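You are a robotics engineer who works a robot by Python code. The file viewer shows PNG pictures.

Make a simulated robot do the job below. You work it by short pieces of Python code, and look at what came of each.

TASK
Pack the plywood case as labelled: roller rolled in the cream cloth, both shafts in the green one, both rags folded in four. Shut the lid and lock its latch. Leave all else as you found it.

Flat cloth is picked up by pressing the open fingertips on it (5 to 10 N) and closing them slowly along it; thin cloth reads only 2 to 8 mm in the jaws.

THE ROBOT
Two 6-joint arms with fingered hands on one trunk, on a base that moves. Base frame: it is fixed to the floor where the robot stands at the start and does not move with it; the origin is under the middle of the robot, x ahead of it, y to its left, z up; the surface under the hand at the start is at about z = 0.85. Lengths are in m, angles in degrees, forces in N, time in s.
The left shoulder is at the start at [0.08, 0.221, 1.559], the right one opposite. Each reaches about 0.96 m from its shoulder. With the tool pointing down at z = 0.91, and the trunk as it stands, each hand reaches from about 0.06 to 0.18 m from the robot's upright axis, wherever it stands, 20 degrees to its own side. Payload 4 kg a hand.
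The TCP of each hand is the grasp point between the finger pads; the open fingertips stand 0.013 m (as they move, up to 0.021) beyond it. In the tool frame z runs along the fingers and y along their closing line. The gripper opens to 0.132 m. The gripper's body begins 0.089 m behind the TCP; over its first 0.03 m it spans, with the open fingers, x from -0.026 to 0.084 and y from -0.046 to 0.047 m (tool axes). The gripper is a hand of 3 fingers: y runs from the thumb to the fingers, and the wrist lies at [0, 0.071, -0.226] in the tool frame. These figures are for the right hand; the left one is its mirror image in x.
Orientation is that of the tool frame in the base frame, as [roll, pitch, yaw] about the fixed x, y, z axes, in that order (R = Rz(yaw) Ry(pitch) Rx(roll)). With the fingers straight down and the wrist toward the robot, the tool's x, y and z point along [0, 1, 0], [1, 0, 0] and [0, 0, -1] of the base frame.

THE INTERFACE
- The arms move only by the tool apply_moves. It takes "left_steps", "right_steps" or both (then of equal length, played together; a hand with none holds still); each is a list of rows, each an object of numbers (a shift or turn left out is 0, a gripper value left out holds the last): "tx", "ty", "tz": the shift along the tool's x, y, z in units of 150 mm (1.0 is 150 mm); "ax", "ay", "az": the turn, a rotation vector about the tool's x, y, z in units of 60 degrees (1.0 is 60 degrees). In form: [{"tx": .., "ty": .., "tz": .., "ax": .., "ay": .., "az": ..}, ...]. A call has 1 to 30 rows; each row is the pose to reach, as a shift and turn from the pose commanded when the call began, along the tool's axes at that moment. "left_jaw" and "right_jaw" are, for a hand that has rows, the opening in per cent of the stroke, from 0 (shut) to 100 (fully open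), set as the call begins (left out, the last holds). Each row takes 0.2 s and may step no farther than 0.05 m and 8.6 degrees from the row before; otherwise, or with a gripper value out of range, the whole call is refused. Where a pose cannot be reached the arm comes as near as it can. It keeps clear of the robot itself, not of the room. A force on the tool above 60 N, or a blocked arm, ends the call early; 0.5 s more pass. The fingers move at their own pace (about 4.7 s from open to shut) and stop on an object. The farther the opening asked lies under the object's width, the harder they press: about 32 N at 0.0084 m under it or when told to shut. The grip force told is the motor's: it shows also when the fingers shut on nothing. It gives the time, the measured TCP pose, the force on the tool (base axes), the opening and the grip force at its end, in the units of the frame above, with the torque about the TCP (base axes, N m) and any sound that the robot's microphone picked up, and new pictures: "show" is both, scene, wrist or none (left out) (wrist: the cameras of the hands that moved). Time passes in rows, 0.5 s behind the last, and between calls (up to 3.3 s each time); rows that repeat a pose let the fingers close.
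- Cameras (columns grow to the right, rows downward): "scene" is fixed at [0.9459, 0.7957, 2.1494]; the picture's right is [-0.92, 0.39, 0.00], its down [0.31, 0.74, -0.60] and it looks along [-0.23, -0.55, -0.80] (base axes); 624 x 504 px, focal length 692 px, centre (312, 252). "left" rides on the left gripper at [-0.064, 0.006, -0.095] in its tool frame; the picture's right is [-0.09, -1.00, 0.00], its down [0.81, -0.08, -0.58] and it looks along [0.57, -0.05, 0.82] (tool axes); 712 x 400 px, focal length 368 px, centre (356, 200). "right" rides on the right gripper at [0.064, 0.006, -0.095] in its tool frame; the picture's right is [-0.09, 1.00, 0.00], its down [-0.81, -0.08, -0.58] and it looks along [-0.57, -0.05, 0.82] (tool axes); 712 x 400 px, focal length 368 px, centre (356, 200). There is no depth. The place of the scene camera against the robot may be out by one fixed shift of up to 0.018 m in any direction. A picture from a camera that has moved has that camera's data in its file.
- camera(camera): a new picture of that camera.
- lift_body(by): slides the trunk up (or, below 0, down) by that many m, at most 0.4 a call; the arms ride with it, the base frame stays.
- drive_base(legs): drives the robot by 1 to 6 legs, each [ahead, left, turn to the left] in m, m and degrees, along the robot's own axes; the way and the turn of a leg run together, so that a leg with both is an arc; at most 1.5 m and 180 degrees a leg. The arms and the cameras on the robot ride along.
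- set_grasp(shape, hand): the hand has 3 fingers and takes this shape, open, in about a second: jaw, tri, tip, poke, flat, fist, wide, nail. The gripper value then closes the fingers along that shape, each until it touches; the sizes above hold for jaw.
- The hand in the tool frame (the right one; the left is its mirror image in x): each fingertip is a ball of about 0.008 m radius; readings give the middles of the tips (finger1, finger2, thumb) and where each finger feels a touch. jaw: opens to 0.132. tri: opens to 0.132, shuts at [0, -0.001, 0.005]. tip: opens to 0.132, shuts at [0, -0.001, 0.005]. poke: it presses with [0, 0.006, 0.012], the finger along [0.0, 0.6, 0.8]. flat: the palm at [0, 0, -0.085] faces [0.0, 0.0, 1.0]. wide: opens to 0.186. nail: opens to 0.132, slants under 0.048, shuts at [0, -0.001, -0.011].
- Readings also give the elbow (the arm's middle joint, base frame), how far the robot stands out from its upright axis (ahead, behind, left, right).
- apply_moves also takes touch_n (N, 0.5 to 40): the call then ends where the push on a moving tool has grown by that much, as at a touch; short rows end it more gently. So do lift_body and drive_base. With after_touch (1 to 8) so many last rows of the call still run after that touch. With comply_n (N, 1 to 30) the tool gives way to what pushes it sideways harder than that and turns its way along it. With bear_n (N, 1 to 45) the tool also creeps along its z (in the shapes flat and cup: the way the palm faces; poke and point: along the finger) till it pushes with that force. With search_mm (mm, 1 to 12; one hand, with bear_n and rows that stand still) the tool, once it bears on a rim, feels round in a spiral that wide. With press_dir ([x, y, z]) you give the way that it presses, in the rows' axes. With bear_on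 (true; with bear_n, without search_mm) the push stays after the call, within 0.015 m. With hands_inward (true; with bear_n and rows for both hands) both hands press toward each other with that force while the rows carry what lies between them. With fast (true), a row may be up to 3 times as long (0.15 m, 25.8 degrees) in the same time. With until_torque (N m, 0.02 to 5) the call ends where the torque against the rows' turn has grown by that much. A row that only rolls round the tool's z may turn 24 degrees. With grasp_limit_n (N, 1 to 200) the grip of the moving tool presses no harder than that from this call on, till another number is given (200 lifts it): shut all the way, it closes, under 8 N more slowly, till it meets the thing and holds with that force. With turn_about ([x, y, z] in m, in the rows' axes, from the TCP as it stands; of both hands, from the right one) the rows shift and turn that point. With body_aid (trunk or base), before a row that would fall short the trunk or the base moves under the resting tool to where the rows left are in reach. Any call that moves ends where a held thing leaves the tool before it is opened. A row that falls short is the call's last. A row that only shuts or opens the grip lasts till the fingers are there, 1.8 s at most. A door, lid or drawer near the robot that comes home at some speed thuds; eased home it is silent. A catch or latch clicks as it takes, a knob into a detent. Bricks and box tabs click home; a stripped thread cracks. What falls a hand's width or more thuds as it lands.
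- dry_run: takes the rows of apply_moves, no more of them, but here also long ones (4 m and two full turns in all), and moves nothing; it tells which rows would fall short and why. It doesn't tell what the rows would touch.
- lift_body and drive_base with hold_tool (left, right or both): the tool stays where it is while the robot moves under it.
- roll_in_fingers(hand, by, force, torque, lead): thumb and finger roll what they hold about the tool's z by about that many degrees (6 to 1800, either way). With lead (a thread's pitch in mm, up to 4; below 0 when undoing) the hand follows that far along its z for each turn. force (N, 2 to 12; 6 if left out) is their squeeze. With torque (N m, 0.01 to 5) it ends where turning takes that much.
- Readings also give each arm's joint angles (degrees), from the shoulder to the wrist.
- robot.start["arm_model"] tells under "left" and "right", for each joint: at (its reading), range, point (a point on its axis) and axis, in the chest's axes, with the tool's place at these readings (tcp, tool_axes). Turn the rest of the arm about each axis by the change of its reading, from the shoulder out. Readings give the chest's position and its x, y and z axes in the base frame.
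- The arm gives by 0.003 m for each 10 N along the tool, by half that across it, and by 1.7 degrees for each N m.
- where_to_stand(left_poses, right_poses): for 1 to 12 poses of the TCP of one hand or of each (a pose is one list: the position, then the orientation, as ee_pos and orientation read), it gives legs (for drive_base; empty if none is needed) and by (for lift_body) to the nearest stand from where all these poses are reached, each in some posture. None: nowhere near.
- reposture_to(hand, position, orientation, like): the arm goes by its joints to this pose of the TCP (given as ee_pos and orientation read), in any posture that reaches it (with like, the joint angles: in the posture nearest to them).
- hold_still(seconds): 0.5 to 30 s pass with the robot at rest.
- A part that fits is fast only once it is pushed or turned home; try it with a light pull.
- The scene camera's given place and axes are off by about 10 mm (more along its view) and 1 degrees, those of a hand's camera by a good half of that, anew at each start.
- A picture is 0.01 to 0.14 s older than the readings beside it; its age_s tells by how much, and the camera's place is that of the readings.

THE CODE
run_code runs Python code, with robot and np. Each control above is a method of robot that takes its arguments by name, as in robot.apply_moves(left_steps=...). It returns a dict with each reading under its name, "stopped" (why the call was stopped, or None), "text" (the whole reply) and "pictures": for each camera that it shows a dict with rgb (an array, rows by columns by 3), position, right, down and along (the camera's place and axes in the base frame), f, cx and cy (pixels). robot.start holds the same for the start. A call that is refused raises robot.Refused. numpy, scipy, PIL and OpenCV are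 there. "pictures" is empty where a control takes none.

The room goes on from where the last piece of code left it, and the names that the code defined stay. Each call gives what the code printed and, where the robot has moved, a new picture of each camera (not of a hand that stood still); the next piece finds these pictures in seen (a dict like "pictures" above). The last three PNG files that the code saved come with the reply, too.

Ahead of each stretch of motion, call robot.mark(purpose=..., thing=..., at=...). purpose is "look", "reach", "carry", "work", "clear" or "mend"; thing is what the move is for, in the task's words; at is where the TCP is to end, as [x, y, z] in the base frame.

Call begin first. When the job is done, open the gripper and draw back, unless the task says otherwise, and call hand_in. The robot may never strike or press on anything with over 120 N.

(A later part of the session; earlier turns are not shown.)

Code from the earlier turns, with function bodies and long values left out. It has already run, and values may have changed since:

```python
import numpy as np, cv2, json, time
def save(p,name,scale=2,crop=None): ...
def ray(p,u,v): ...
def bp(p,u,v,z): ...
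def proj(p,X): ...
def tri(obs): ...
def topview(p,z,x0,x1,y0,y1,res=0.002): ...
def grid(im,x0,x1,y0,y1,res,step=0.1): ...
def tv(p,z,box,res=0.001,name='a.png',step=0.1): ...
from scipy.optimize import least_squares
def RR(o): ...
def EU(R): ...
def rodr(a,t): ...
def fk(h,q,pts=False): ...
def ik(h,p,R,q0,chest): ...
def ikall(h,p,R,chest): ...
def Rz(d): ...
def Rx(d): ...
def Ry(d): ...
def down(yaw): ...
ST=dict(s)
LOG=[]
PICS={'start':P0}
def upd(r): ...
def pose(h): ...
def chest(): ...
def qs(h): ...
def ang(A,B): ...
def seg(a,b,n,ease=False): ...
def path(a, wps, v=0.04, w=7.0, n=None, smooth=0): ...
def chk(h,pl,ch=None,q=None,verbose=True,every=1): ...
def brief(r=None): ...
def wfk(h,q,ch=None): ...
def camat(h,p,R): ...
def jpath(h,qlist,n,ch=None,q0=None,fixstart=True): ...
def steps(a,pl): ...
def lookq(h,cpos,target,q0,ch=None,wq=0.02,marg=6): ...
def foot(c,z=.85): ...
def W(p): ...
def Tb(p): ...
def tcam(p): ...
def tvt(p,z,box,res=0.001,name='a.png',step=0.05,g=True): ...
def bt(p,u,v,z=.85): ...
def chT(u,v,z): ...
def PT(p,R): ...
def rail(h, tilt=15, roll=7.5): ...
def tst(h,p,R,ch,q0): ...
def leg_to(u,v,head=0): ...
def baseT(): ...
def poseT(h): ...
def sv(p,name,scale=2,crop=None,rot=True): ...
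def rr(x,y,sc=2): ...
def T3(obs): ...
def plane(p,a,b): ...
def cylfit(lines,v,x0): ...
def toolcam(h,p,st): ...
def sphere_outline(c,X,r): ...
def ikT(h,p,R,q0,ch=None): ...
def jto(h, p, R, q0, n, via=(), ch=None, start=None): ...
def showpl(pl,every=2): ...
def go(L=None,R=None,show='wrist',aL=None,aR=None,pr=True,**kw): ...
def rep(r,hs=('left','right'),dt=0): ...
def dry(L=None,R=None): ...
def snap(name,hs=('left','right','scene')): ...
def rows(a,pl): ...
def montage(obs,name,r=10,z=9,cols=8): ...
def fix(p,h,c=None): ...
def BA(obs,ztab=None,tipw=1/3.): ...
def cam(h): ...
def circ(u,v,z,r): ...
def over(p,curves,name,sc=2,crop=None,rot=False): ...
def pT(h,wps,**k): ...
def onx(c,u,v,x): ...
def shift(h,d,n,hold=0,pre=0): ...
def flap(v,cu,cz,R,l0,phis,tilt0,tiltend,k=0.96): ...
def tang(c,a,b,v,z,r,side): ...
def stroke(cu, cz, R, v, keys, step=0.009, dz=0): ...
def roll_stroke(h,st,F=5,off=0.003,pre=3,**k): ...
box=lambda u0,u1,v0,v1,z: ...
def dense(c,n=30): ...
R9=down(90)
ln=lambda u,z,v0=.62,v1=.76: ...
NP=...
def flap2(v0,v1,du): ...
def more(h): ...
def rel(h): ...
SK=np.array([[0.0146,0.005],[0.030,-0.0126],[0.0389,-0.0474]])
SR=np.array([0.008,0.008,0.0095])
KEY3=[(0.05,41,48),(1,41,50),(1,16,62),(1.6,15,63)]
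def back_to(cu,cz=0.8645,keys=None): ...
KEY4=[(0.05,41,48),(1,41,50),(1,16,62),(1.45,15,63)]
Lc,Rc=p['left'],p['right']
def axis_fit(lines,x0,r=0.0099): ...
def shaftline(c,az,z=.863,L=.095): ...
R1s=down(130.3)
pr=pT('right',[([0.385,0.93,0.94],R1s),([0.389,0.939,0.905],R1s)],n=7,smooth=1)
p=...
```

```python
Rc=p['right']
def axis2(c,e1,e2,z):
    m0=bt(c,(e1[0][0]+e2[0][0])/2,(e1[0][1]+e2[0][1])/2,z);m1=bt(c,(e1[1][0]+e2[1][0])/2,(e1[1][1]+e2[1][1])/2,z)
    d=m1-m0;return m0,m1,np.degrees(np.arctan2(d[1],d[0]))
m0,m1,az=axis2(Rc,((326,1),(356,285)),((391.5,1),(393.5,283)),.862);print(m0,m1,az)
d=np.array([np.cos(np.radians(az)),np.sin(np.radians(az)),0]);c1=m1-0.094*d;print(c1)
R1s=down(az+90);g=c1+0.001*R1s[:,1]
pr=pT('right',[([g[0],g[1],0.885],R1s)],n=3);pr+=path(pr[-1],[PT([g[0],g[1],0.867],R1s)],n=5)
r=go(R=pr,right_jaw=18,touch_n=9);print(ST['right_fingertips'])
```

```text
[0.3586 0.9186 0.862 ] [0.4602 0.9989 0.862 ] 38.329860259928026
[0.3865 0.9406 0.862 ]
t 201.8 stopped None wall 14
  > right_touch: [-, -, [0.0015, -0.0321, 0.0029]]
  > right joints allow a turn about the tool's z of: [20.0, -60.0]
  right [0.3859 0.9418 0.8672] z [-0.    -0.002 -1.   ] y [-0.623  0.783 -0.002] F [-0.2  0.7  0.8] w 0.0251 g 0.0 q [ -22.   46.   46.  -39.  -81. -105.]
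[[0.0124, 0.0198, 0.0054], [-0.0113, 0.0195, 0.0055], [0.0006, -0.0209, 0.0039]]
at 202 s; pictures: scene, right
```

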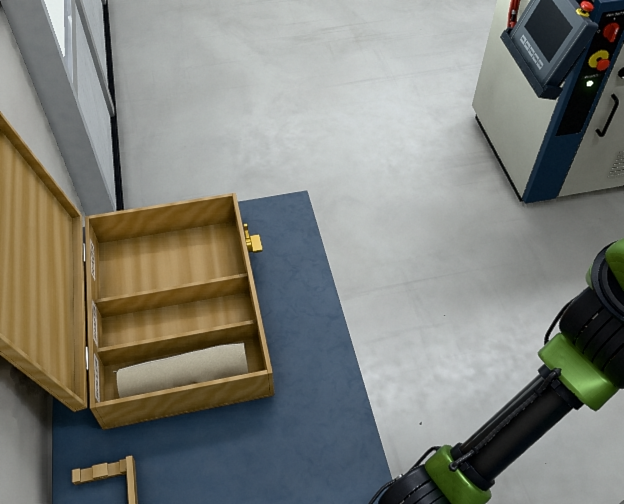

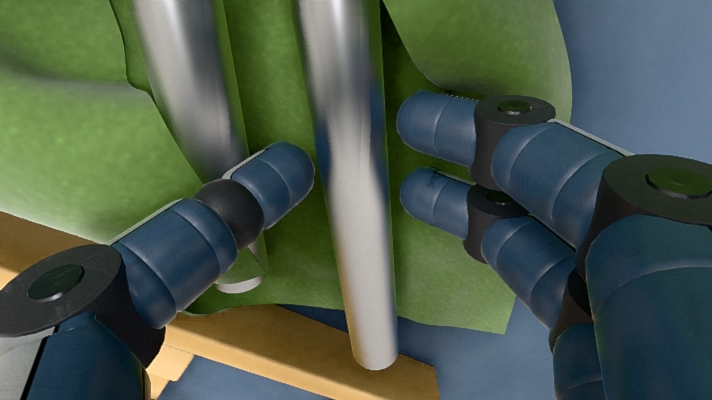

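```python
p,R=poseT('right')
r=go(R=[PT(p+[0,0,-0.0008],R)]*4,right_jaw=2,show=None)
p,R=poseT('right')
pr=pT('right',[(p+[0,0,0.008],R)],n=2);pr+=path(pr[-1],[PT(p+[0,0,0.034],R)],n=3)
pr+=path(pr[-1],[PT(p+0.055*d+[0,0,0.06],R),PT(p+0.05*d+[0,0,0.10],Ry(-4)@R)],n=7,smooth=1)
chk('right',pr)
if dry(R=pr):
    r=go(R=pr);print(ST['right_moment']);p=snap('s33');save(p['left'],'a.png',4,(160,220,480,400))
```

```text
t 204.4 stopped None wall 18
  > left_mean force: [0.11, -0.06, -0.34]
  > right_mean force: [-0.19, 0.13, 0.2]
  > right_touch: [[0.0121, 0.0114, 0.0047], [-0.0121, 0.0112, 0.005], [0.0004, -0.0073, 0.0027]]
  > right joints allow a turn about the tool's z of: [20.0, -60.0]
  right [0.3862 0.9407 0.8655] z [-0.001 -0.001 -1.   ] y [-0.623  0.783  0.   ] F [-0.1  0.1  0.3] w 0.0177 g 32.0 q [ -22.   46.   46.  -39.  -81. -105.]
right n 12 bad [] qend [ -23.   57.   41.  -40.  -83. -105.] min [ -23.   47.   18.  -40.  -84. -108.] max [-22.  66.  50. -38. -75. -98.]
t 207.3 stopped None wall 18
  > right_touch: [[0.0113, 0.0107, 0.0051], [-0.0114, 0.0112, 0.0049], [-0.0004, -0.0077, 0.0027]]
  > right joints allow a turn about the tool's z of: [20.0, -60.0]
  right [0.425  0.9722 0.9667] z [ 0.072 -0.001 -0.997] y [-0.62   0.783 -0.045] F [-0.4 -0.1 -4.7] w 0.0177 g 31.9 q [ -24.   55.   45.  -40.  -85. -106.]
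[-0.01, -0.08, -0.01]
at 207 s; pictures: scene, right, a.png
```

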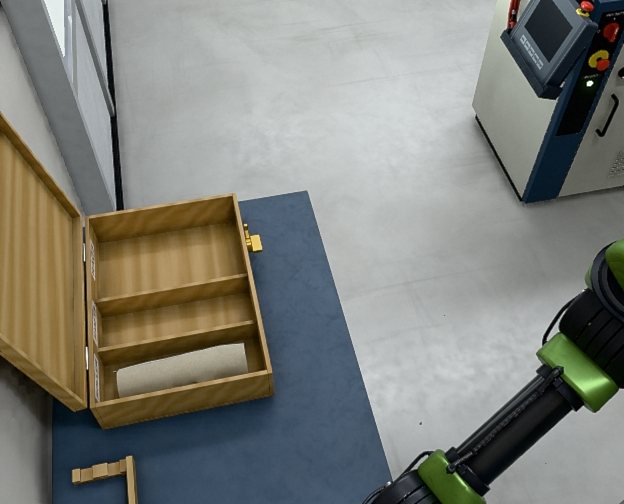

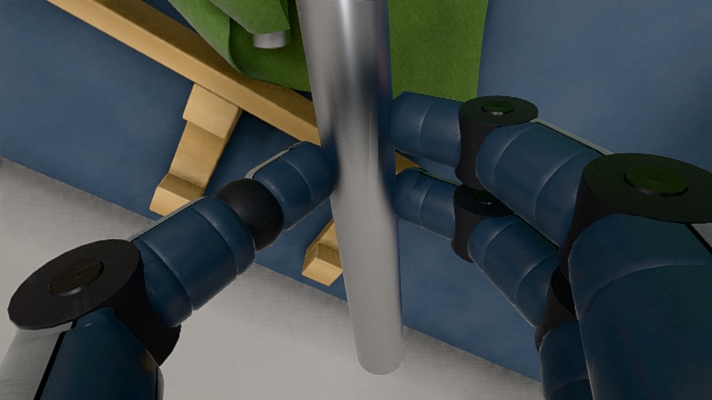

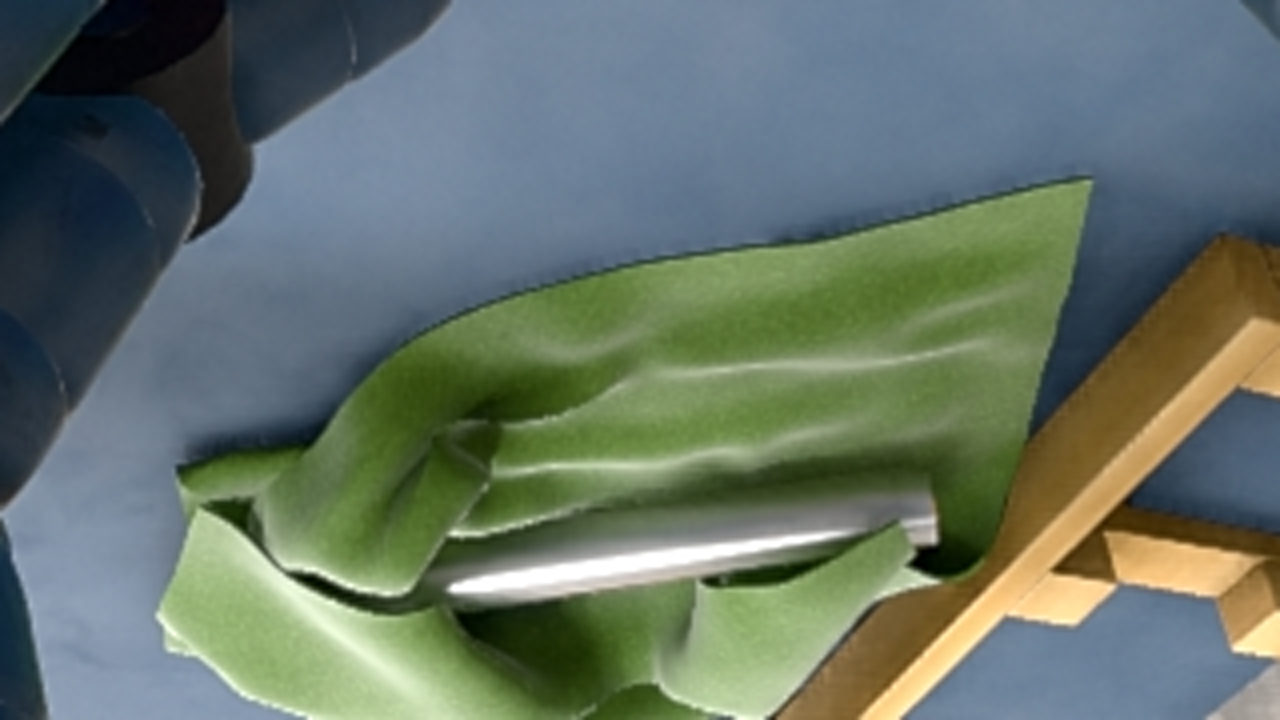

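```python
rep(ST)
pr=pT('right',[([0.36,0.86,0.965],down(115)),([0.28,0.63,0.92],R9),([0.27,0.605,0.875],R9)],n=17,smooth=2)
chk('right',pr);print(steps(pose('right'),pr))
robot.mark(purpose='mend',thing='first shaft, laid aside',at=W([0.27,0.605,0.864]).tolist())
if dry(R=pr):
    r=go(R=pr,show=None)
    r=go(R=pT('right',[([0.27,0.605,0.862],R9)],n=5),touch_n=4)
```

```text
t 207.3 stopped None wall 0
  > right_touch: [[0.0113, 0.0107, 0.0051], [-0.0114, 0.0112, 0.0049], [-0.0004, -0.0077, 0.0027]]
  > right joints allow a turn about the tool's z of: [20.0, -60.0]
  left [0.2798 1.1816 0.9857] z [ 0.096 -0.    -0.995] y [-0.936 -0.34  -0.091] F [-0.2  0.1 -0.3] w 0.0595 g 0.1 q [  -6.   20.  112.  -17.  -88. -159.]
  right [0.425  0.9722 0.9667] z [ 0.072 -0.001 -0.997] y [-0.62   0.783 -0.045] F [-0.4 -0.1 -4.7] w 0.0177 g 31.9 q [ -24.   55.   45.  -40.  -85. -106.]
right n 17 bad [] qend [   9.   26.   82.  -40.  -98. -109.] min [ -22.   26.   50.  -41. -105. -112.] max [   9.   53.   85.  -40.  -88. -107.]
(np.float64(0.0253), np.float64(2.74))
t 212.0 stopped None wall 9
  > right_touch: [[0.0115, 0.0108, 0.0054], [-0.0123, 0.011, 0.0041], [-0.0008, -0.0082, 0.003]]
  > right joints allow a turn about the tool's z of: [30.0, -60.0]
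  right [0.2702 0.6049 0.8743] z [-0.     0.002 -1.   ] y [-0.003  1.     0.002] F [-0.5 -0.4 -3.8] w 0.0177 g 31.8 q [   9.   26.   83.  -40.  -98. -109.]
t 214.0 stopped stopped in row 5 (right hand): the force on the tool changed by as much as was asked; the commanded pose now lies on the row's line, as far along as the tool got wall 5
  > right_touch: [[0.0117, 0.0105, 0.0055], [-0.0118, 0.011, 0.0041], [0.0, -0.0078, 0.0034]]
  > right joints allow a turn about the tool's z of: [30.0, -60.0]
  > stopped in row 5 (right hand): the force on the tool changed by as much as was asked; the commanded pose now lies on the row's line, as far along as the tool got
  right [0.27   0.6045 0.8648] z [-0.003  0.002 -1.   ] y [0.005 1.    0.002] F [ 0.1  0.3 -2.2] w 0.0177 g 32.3 q [   9.   26.   82.  -40.  -97. -108.]
at 214 s; pictures: scene, right
```

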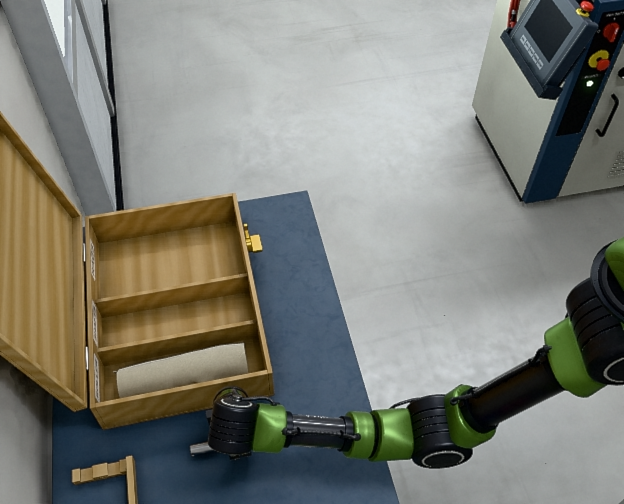

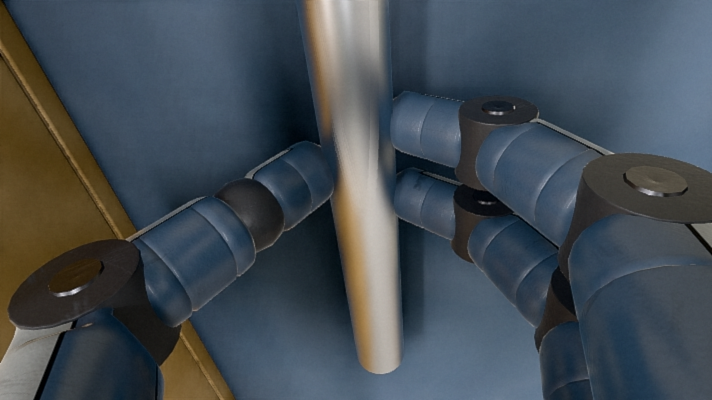

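```python
Lc=PICS['s33']['left']
e2=bt(Lc,393.3,347.5,.863);e2b=bt(Lc,285,361.5,.863);az2=np.degrees(np.arctan2(*(e2-e2b)[[1,0]]));d2=(e2-e2b)/np.linalg.norm(e2-e2b);c2=e2-0.095*d2;print(e2,az2,c2)
p,R=poseT('right')
pr=[PT(p,R)]*3+pT('right',[(p+[0,0,0.03],R)],n=3)
r=go(R=pr,right_jaw=19,show=None)
R2s=down(az2+90)
pr=pT('right',[([0.28,0.66,0.935],down(98)),(np.r_[c2[:2]-0.03*d2[:2],0.965],R2s)],n=11,smooth=2)
robot.mark(purpose='mend',thing='second shaft, fallen on the green cloth',at=W(c2).tolist())
if dry(R=pr):
    r=go(R=pr);p=snap('s34');over(p['right'],shaftline(c2,az2),'a.png')
```

```text
[0.45   0.9317 0.863 ] 29.627926036296028 [0.3674 0.8847 0.863 ]
t 216.1 stopped None wall 4
  > right joints allow a turn about the tool's z of: [20.0, -60.0]
  right [0.2695 0.6052 0.8945] z [-0.002  0.002 -1.   ] y [0.005 1.    0.002] F [ 0.2 -0.1 -0.5] w 0.0248 g 0.1 q [   9.   26.   85.  -40. -101. -111.]
t 219.5 stopped None wall 6
  > right joints allow a turn about the tool's z of: [20.0, -60.0]
  right [0.3414 0.8701 0.964 ] z [-0.003  0.002 -1.   ] y [-0.494  0.869  0.003] F [ 0.2  0.2 -0.8] w 0.0251 g 0.0 q [ -17.   38.   77.  -40. -102. -116.]
at 220 s; pictures: scene, right, a.png
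```

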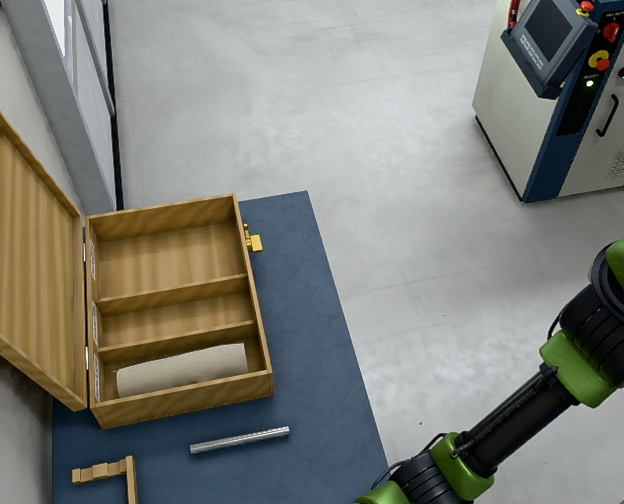

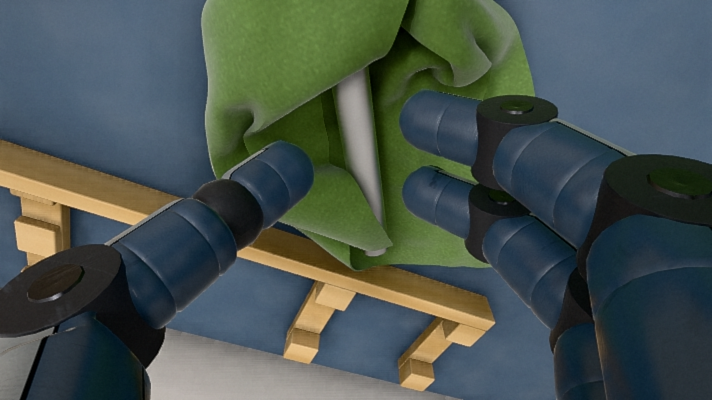

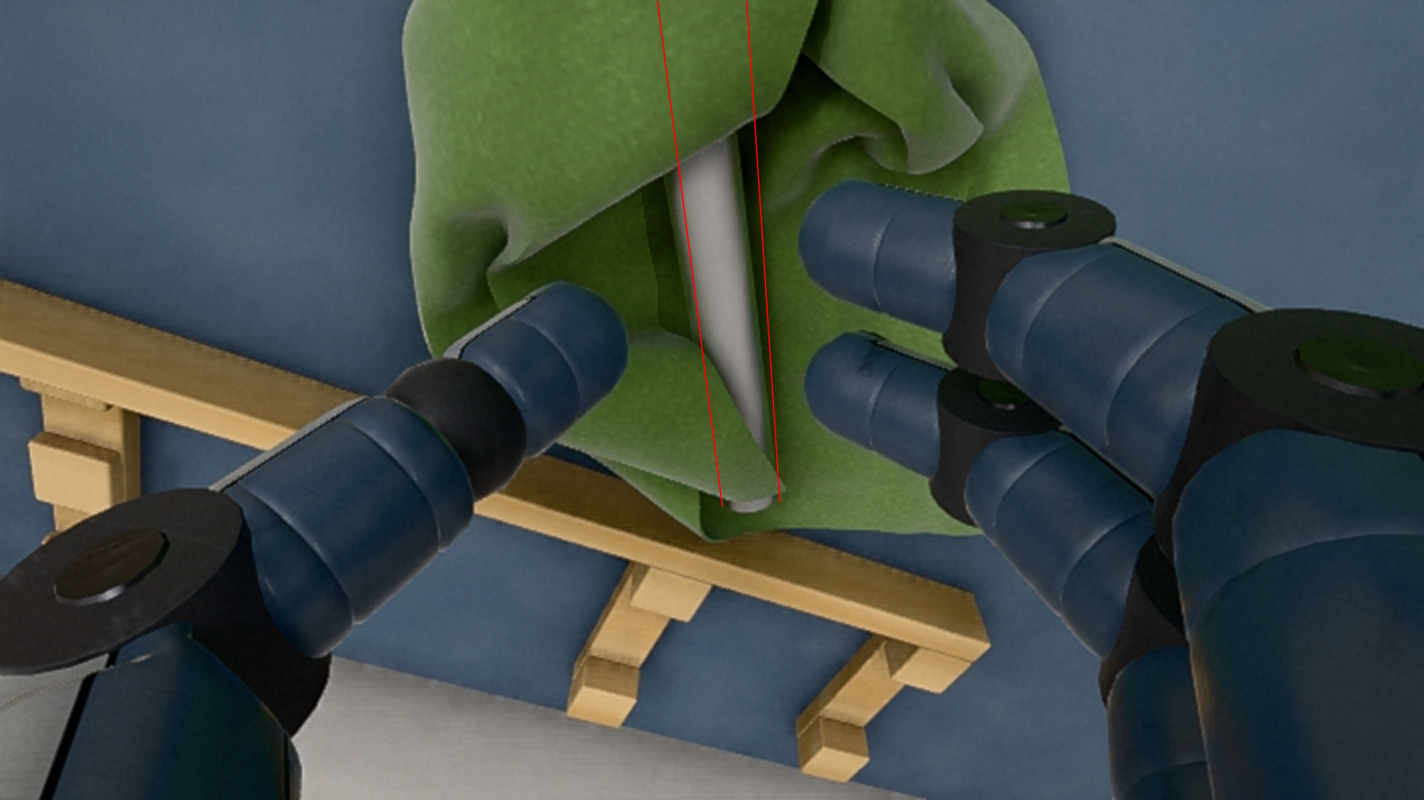

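```python
Rc=p['right']
m0,m1,az2=axis2(Rc,((335,85),(351,178)),((375,85),(380.5,178)),.862);print(m0,m1,az2)
d2=np.array([np.cos(np.radians(az2)),np.sin(np.radians(az2)),0]);c2=m0+d2*((e2-m0)@d2-0.095);print(c2)
for z in(.873,.89): print('flap edge along',(bt(Rc,355,72,z)-c2)@d2,(bt(Rc,300,105,z)-c2)@d2,'far flap',(bt(Rc,335,165,z)-c2)@d2)
R2s=down(az2+90);g=c2+0.016*d2
pr=pT('right',[([g[0]+.004*d2[0],g[1]+.004*d2[1],0.90],R2s)],n=5);pr+=path(pr[-1],[PT([g[0],g[1],0.878],R2s)],n=3)
if dry(R=pr): r=go(R=pr,right_jaw=20)
```

```text
[0.3496 0.8722 0.862 ] [0.3984 0.9007 0.862 ] 30.298942673042227
[0.3683 0.8831 0.862 ]
flap edge along -0.03137452709403781 -0.018343499095979623 far flap 0.01767055199328611
flap edge along -0.036273907803225876 -0.024494452539939954 far flap 0.008060607868104449
t 221.5 stopped None wall 5
  > right joints allow a turn about the tool's z of: [40.0, -60.0]
  right [0.3823 0.8904 0.8783] z [ 0.004 -0.006 -1.   ] y [-0.508  0.862 -0.007] F [ 0.1  0.5 -0.1] w 0.0267 g 0.0 q [ -18.   43.   53.  -39.  -87. -104.]
at 222 s; pictures: scene, right
```

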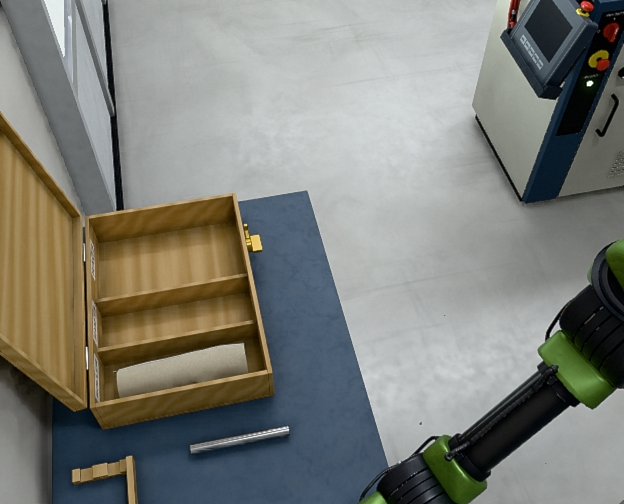

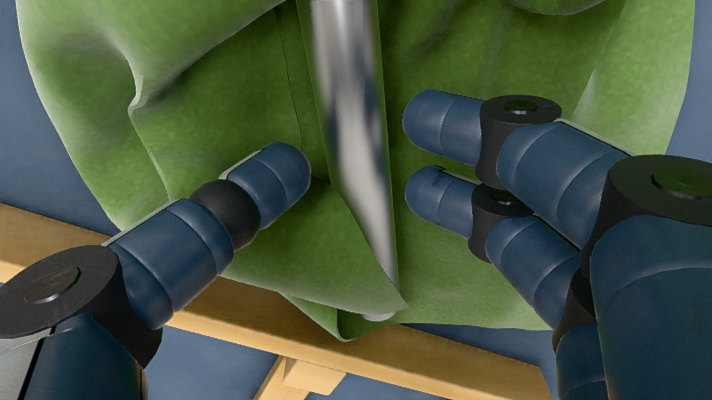

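```python
import inspect,time
print(KEY3,KEY4,SK,SR,NP)
print(poseT('right'),poseT('left'),baseT(),chest())
```

```text
[(0.05, 41, 48), (1, 41, 50), (1, 16, 62), (1.6, 15, 63)] [(0.05, 41, 48), (1, 41, 50), (1, 16, 62), (1.45, 15, 63)] [[ 0.0146  0.005 ]
 [ 0.03   -0.0126]
 [ 0.0389 -0.0474]] [0.008  0.008  0.0095] [[0.087  0.869 ]
 [0.089  0.878 ]
 [0.095  0.886 ]
 [0.104  0.891 ]
 [0.115  0.894 ]
 [0.126  0.894 ]
 [0.136  0.893 ]
 [0.145  0.892 ]
 [0.153  0.891 ]
 [0.161  0.89  ]
 [0.168  0.889 ]
 [0.175  0.888 ]
 [0.182  0.8875]
 [0.188  0.887 ]
 [0.194  0.886 ]
 [0.199  0.8845]
 [0.203  0.883 ]]
(array([0.3823, 0.8904, 0.8783]), array([[-0.8616, -0.5075,  0.0035],
       [-0.5075,  0.8616, -0.006 ],
       [ 0.    , -0.007 , -1.    ]])) (array([0.2797, 1.1814, 0.9857]), array([[ 0.3386, -0.936 ,  0.0965],
       [-0.9404, -0.3402, -0.0004],
       [ 0.0332, -0.0906, -0.9953]])) [-0.3371  0.985  -0.6   ] (array([0.3369, 0.7625, 1.349 ]), array([[ 0.9824,  0.187 ,  0.0034],
       [-0.187 ,  0.9824, -0.0002],
       [-0.0034, -0.0004,  1.    ]]))
at 222 s; pictures: none, as the robot has not moved
```

```python
P=snap('c0')
save(P['right'],'a.png',2);sv(P['left'],'b.png',2);save(P['scene'],'c.png',2)
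print(c2,d2)
```

```text
[0.3683 0.8831 0.862 ] [0.8634 0.5045 0.    ]
at 222 s; pictures: a.png, b.png, c.png
```

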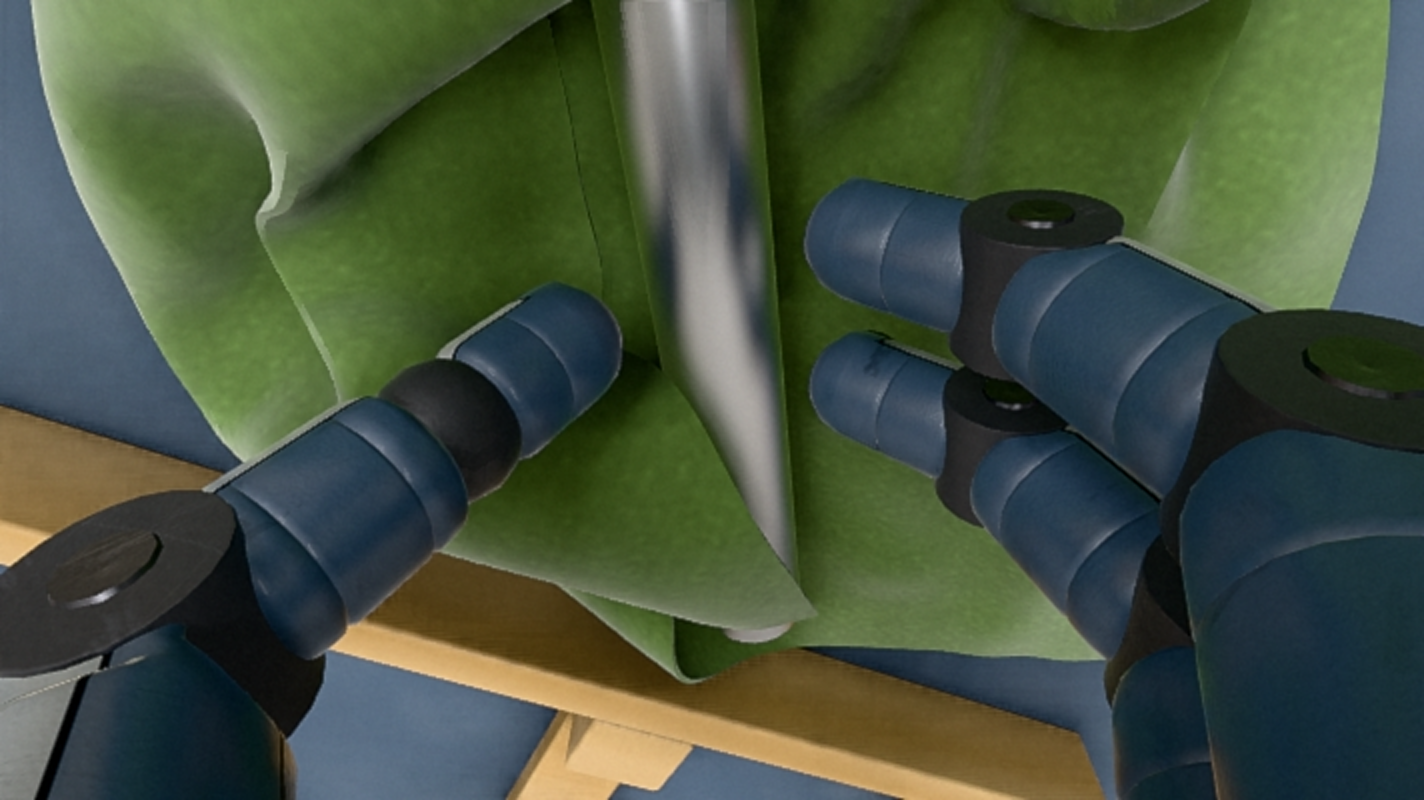

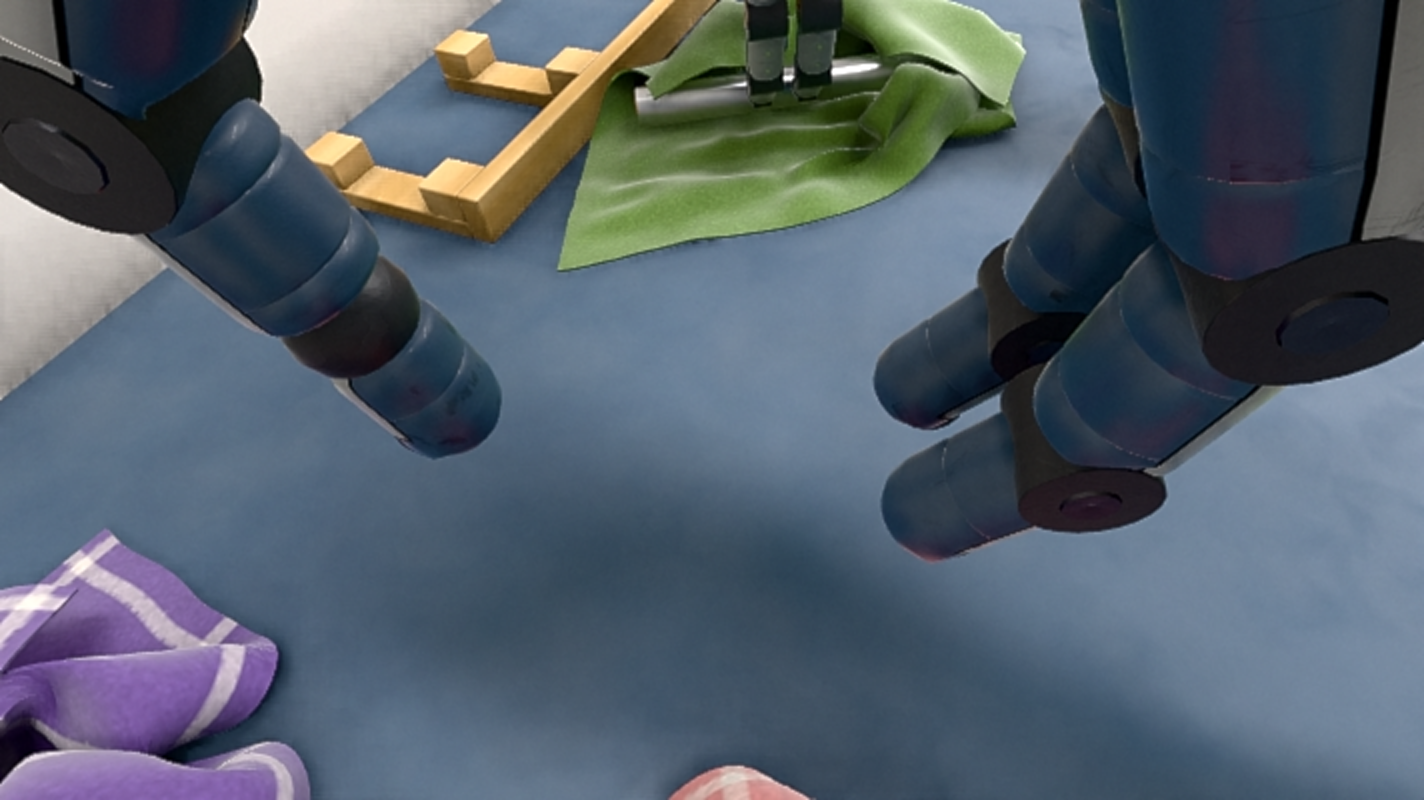

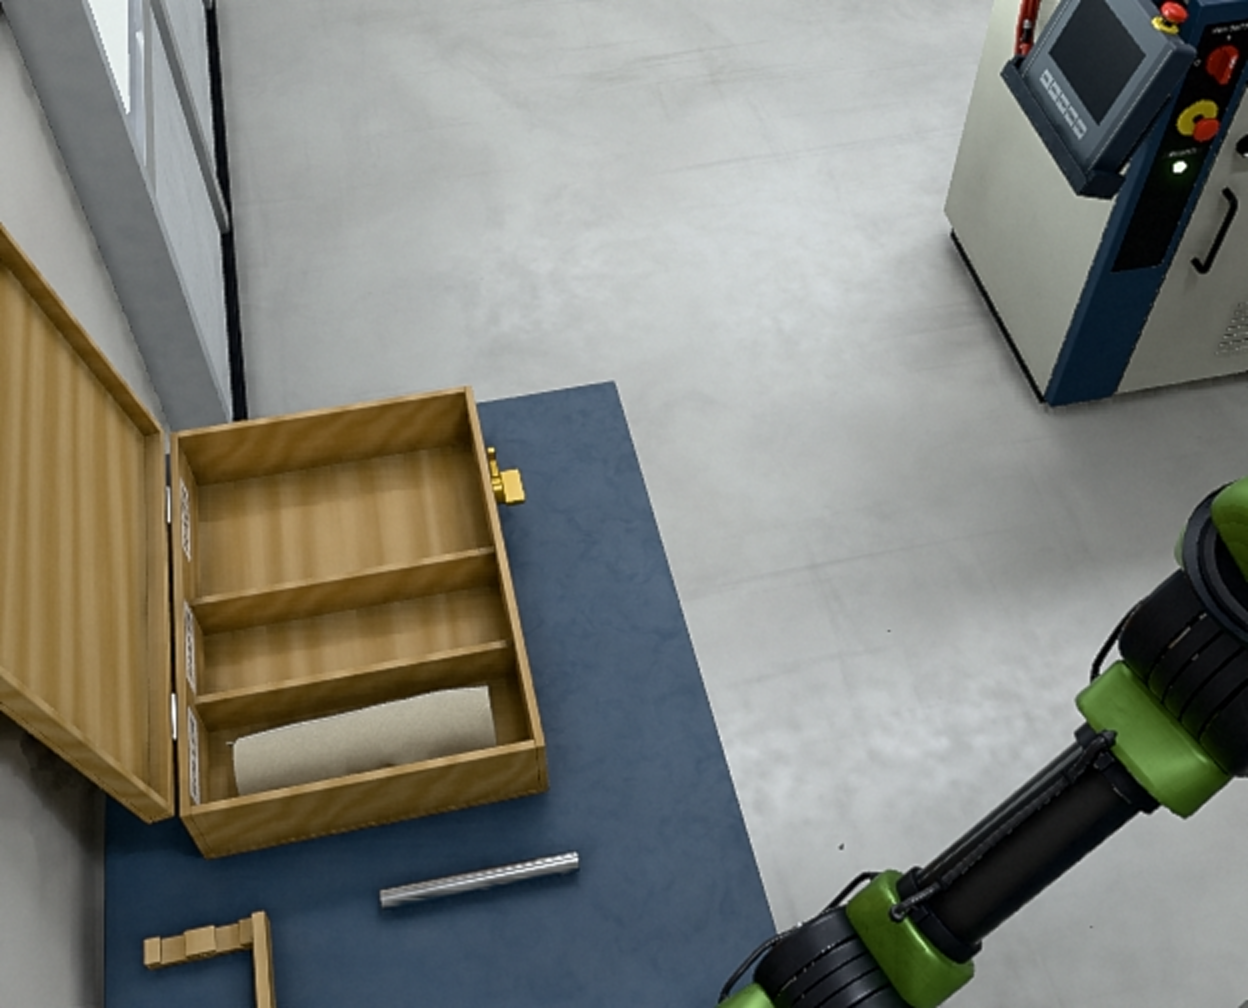

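```python
p,R=poseT('right')
g=c2+0.007*d2;g[2]=0.8665
robot.mark(purpose='mend',thing='second shaft',at=W(g).tolist())
pl=pT('right',[(np.r_[g[:2],0.876],R2s),(g,R2s)],n=4)
if dry(R=pl):
    r=go(R=pl,touch_n=6)
    P=snap('c1',('left','right'))
    save(P['right'],'a.png',2);sv(P['left'],'b.png',3,crop=(150,250,500,400))
```

```text
t 222.9 stopped None wall 8
  > right joints allow a turn about the tool's z of: [40.0, -60.0]
  right [0.3745 0.8865 0.8661] z [ 0.005  0.003 -1.   ] y [-0.502  0.865 -0.   ] F [ 0.2 -0.2 -0.5] w 0.0267 g 0.1 q [ -18.   42.   55.  -39.  -86. -104.]
at 223 s; pictures: scene, right, a.png, b.png
```

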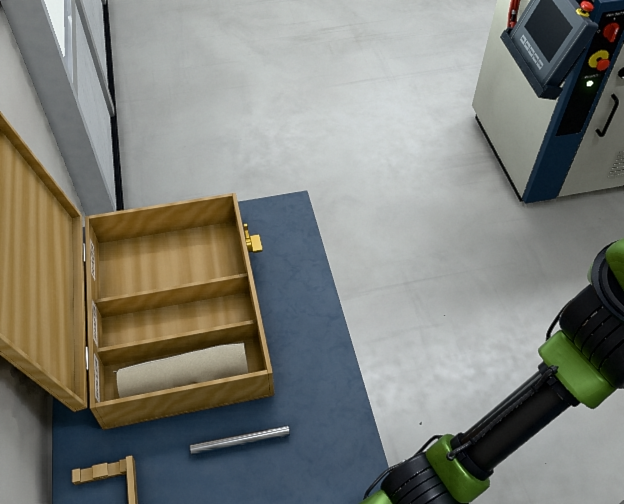

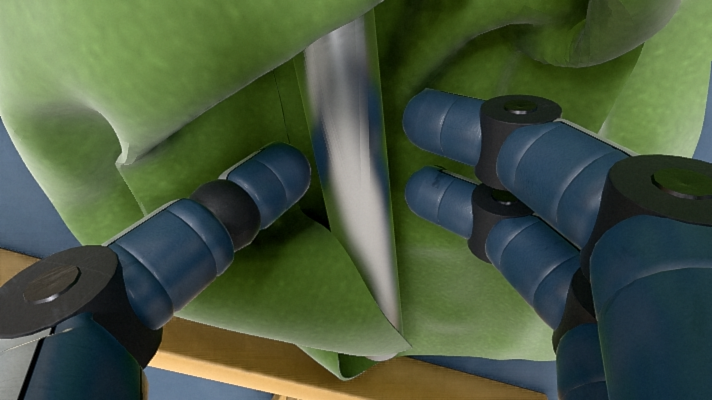

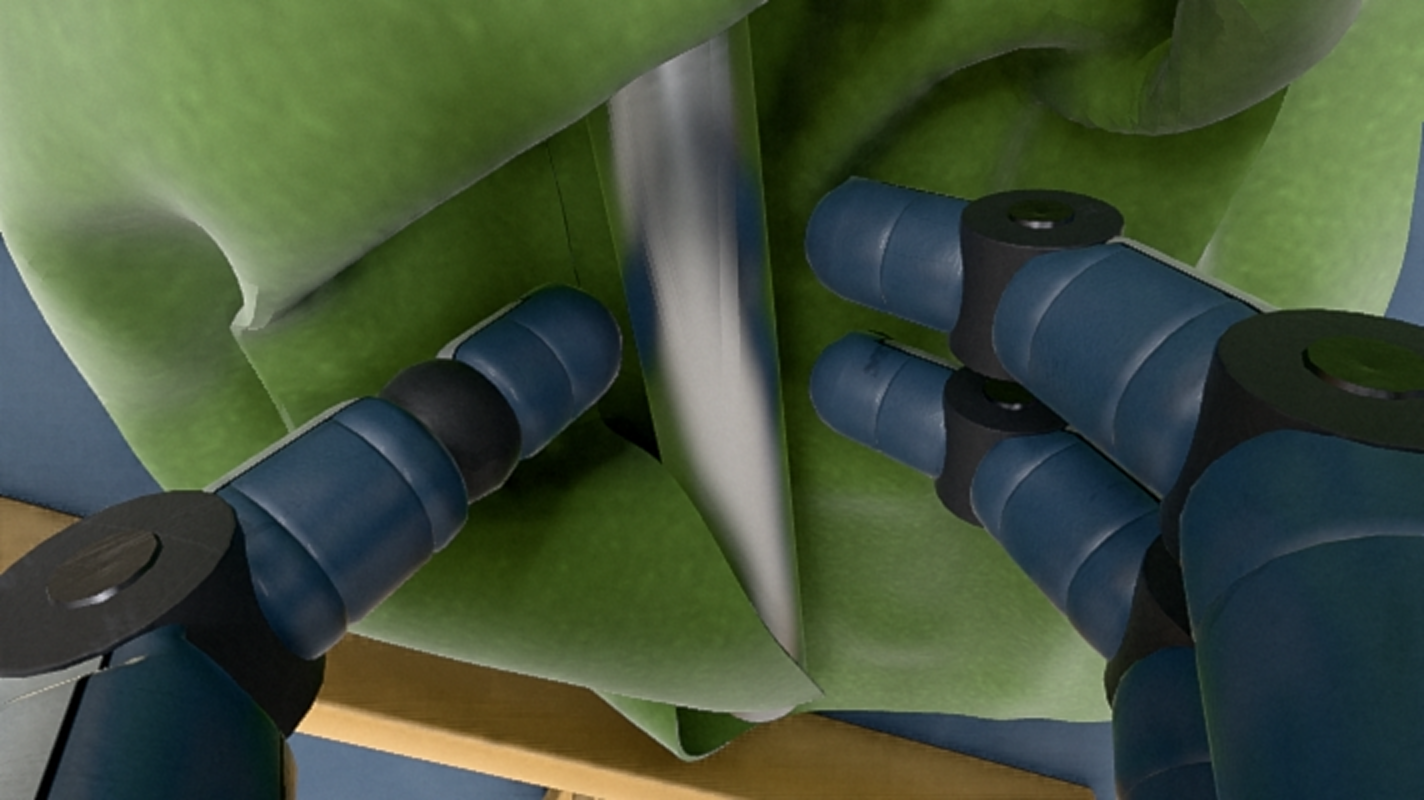

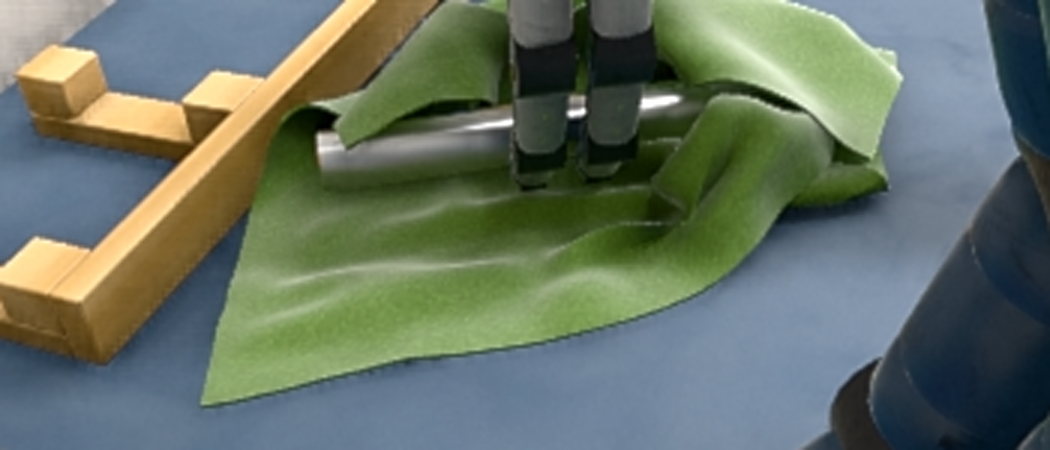

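```python
p,R=poseT('right')
r=go(R=[pose('right')]*3,right_jaw=2,show=None)
robot.mark(purpose='mend',thing='second shaft',at=W(p+[0,0,0.035]).tolist())
r=go(R=shift('right',[0,0,0.035],4))
P=snap('c2',('left','right'))
save(P['right'],'a.png',2);sv(P['left'],'b.png',3,crop=(150,250,500,400))
```

```text
t 224.9 stopped None wall 12
  > left_mean force: [0.11, 0.19, -0.24]
  > right_mean force: [0.13, -0.19, -0.22]
  > right_touch: [[0.0107, 0.0088, 0.0051], [-0.0122, 0.0105, 0.004], [0.0001, -0.0102, 0.0031]]
  > right joints allow a turn about the tool's z of: [40.0, -60.0]
  right [0.3744 0.8867 0.8654] z [ 0.003  0.002 -1.   ] y [-0.5    0.866  0.   ] F [ 0.2 -0.6 -0.4] w 0.0164 g 31.8 q [ -18.   42.   55.  -39.  -86. -104.]
t 226.1 stopped None wall 8
  > right_touch: [[0.0105, 0.0096, 0.0052], [-0.0118, 0.0101, 0.0041], [0.0006, -0.0097, 0.0033]]
  > right joints allow a turn about the tool's z of: [50.0, -60.0]
  right [0.3745 0.8869 0.902 ] z [ 0.006  0.004 -1.   ] y [-0.502  0.865  0.   ] F [ 0.   0.  -5.8] w 0.0164 g 31.8 q [ -18.   42.   61.  -39.  -91. -107.]
at 226 s; pictures: scene, right, a.png, b.png
```

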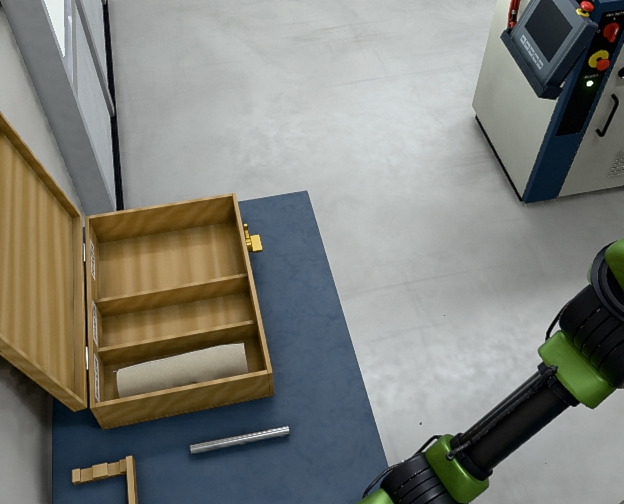

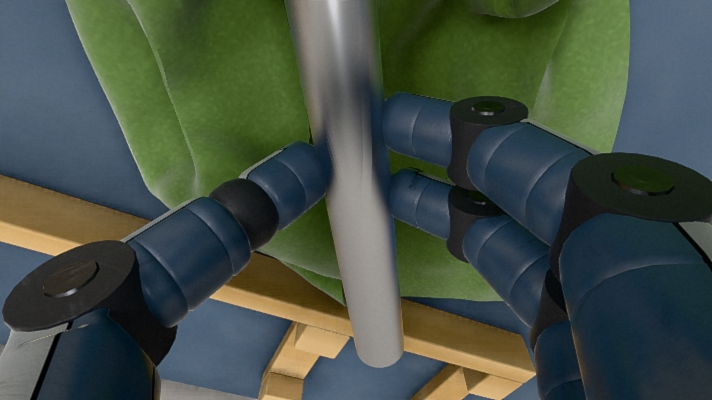

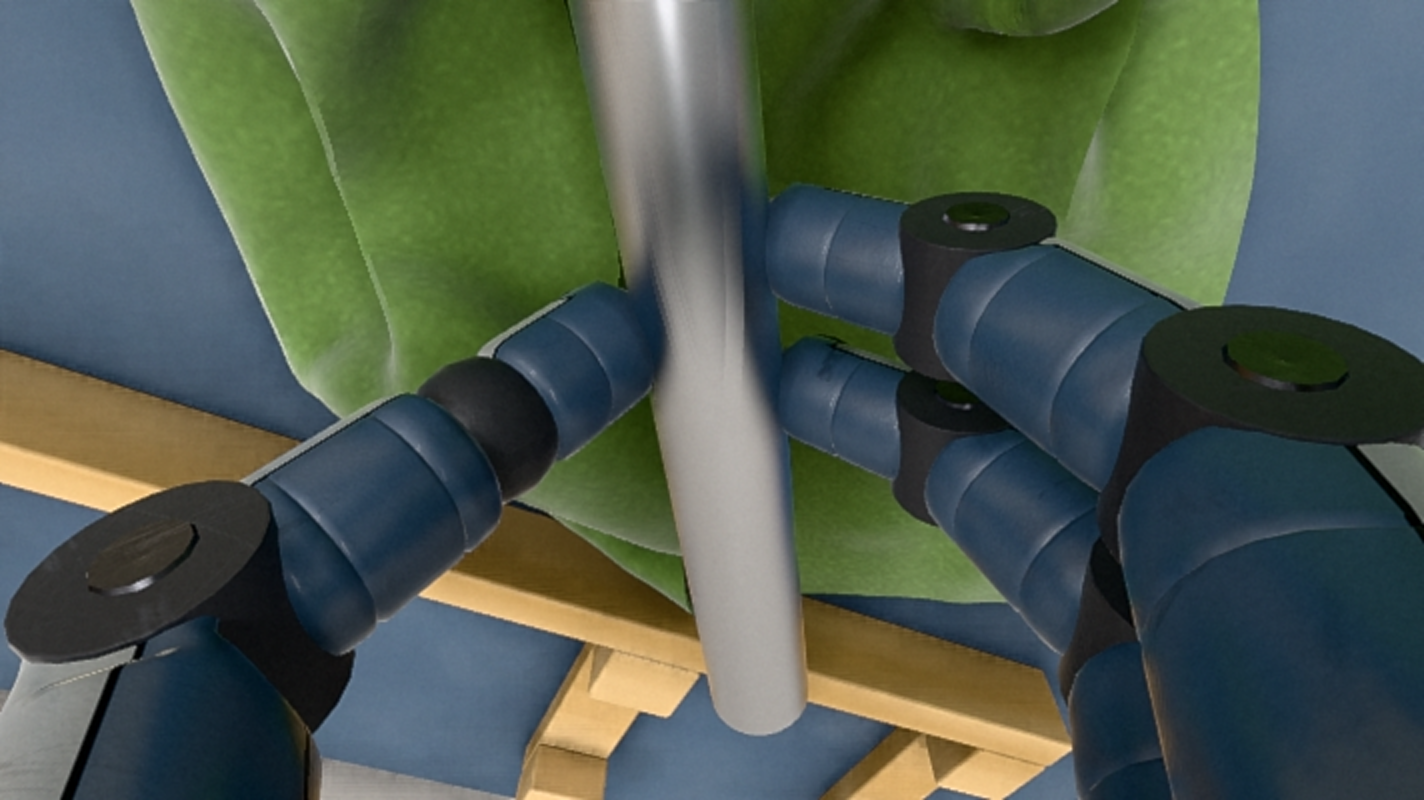

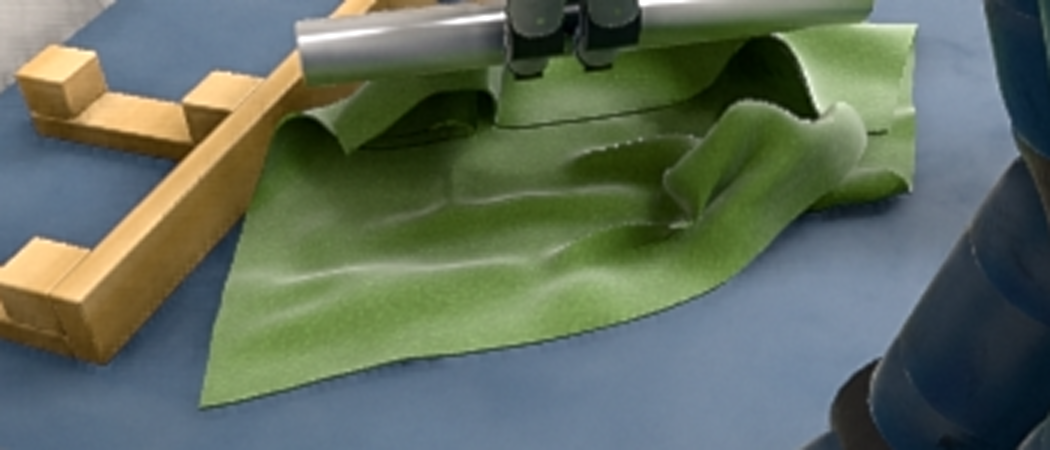

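```python
p,R=poseT('right')
pk=np.array([0.277,0.672,0.872])
plR=pT('right',[(p+[-0.02,-0.03,0.025],down(115)),(pk+[0.005,0.03,0.05],down(93)),(pk+[0,0,0.02],R9),(pk,R9)],n=14,smooth=2)
Rl=down(195)
plL=pT('left',[(np.array([0.33,1.06,1.05]),Rl)],n=14)
chk('right',plR);chk('left',plL)
print(steps(pose('right'),plR))
robot.mark(purpose='mend',thing='second shaft',at=W(pk-[0,0,0.007]).tolist())
if dry(L=plL,R=plR):
    r=go(L=plL,R=plR,show=None)
    r=go(R=shift('right',[0,0,-0.010],4),touch_n=4)
    P=snap('c3')
    sv(P['left'],'a.png',2);tvt(P['left'],0.855,(0.15,0.55,0.70,1.15),0.0005,'b.png')
```

```text
right n 14 bad [] qend [   2.   26.   82.  -41. -102. -103.] min [ -17.   26.   63.  -42. -107. -109.] max [   2.   41.   85.  -39.  -93. -103.]
left n 14 bad [] qend [ -17.   38.   93.  -20.  -96. -156.] min [ -17.   21.   93.  -20.  -96. -159.] max [  -7.   38.  110.  -17.  -89. -156.]
(np.float64(0.0198), np.float64(2.55))
t 230.4 stopped None wall 12
  > right_touch: [[0.0111, 0.0085, 0.0051], [-0.0118, 0.0092, 0.0037], [0.0004, -0.0099, 0.003]]
  > left joints allow a turn about the tool's z of: [20.0, -50.0]
  > right joints allow a turn about the tool's z of: [20.0, -70.0]
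  left [0.3301 1.0588 1.05  ] z [-0.002  0.007 -1.   ] y [-0.966 -0.257 -0.   ] F [-0.  -0.3 -0.2] w 0.0595 g 0.0 q [ -17.   38.   95.  -21.  -97. -156.]
  right [0.2773 0.6714 0.8721] z [-0.007 -0.007 -1.   ] y [-0.005  1.    -0.007] F [-0.2 -0.6 -4.4] w 0.0164 g 32.7 q [   2.   26.   83.  -42. -102. -104.]
t 232.0 stopped stopped in row 4 (right hand): the force on the tool changed by as much as was asked; the commanded pose now lies on the row's line, as far along as the tool got wall 4
  > right_touch: [[0.0105, 0.009, 0.0055], [-0.0123, 0.0093, 0.0036], [0.0002, -0.0098, 0.002]]
  > right joints allow a turn about the tool's z of: [20.0, -70.0]
  > stopped in row 4 (right hand): the force on the tool changed by as much as was asked; the commanded pose now lies on the row's line, as far along as the tool got
  right [0.2775 0.6719 0.8646] z [-0.007 -0.007 -1.   ] y [-0.007  1.    -0.007] F [-0.3  0.5 -2.3] w 0.0164 g 32.3 q [   2.   26.   82.  -41. -102. -103.]
at 232 s; pictures: scene, right, left, a.png, b.png
```

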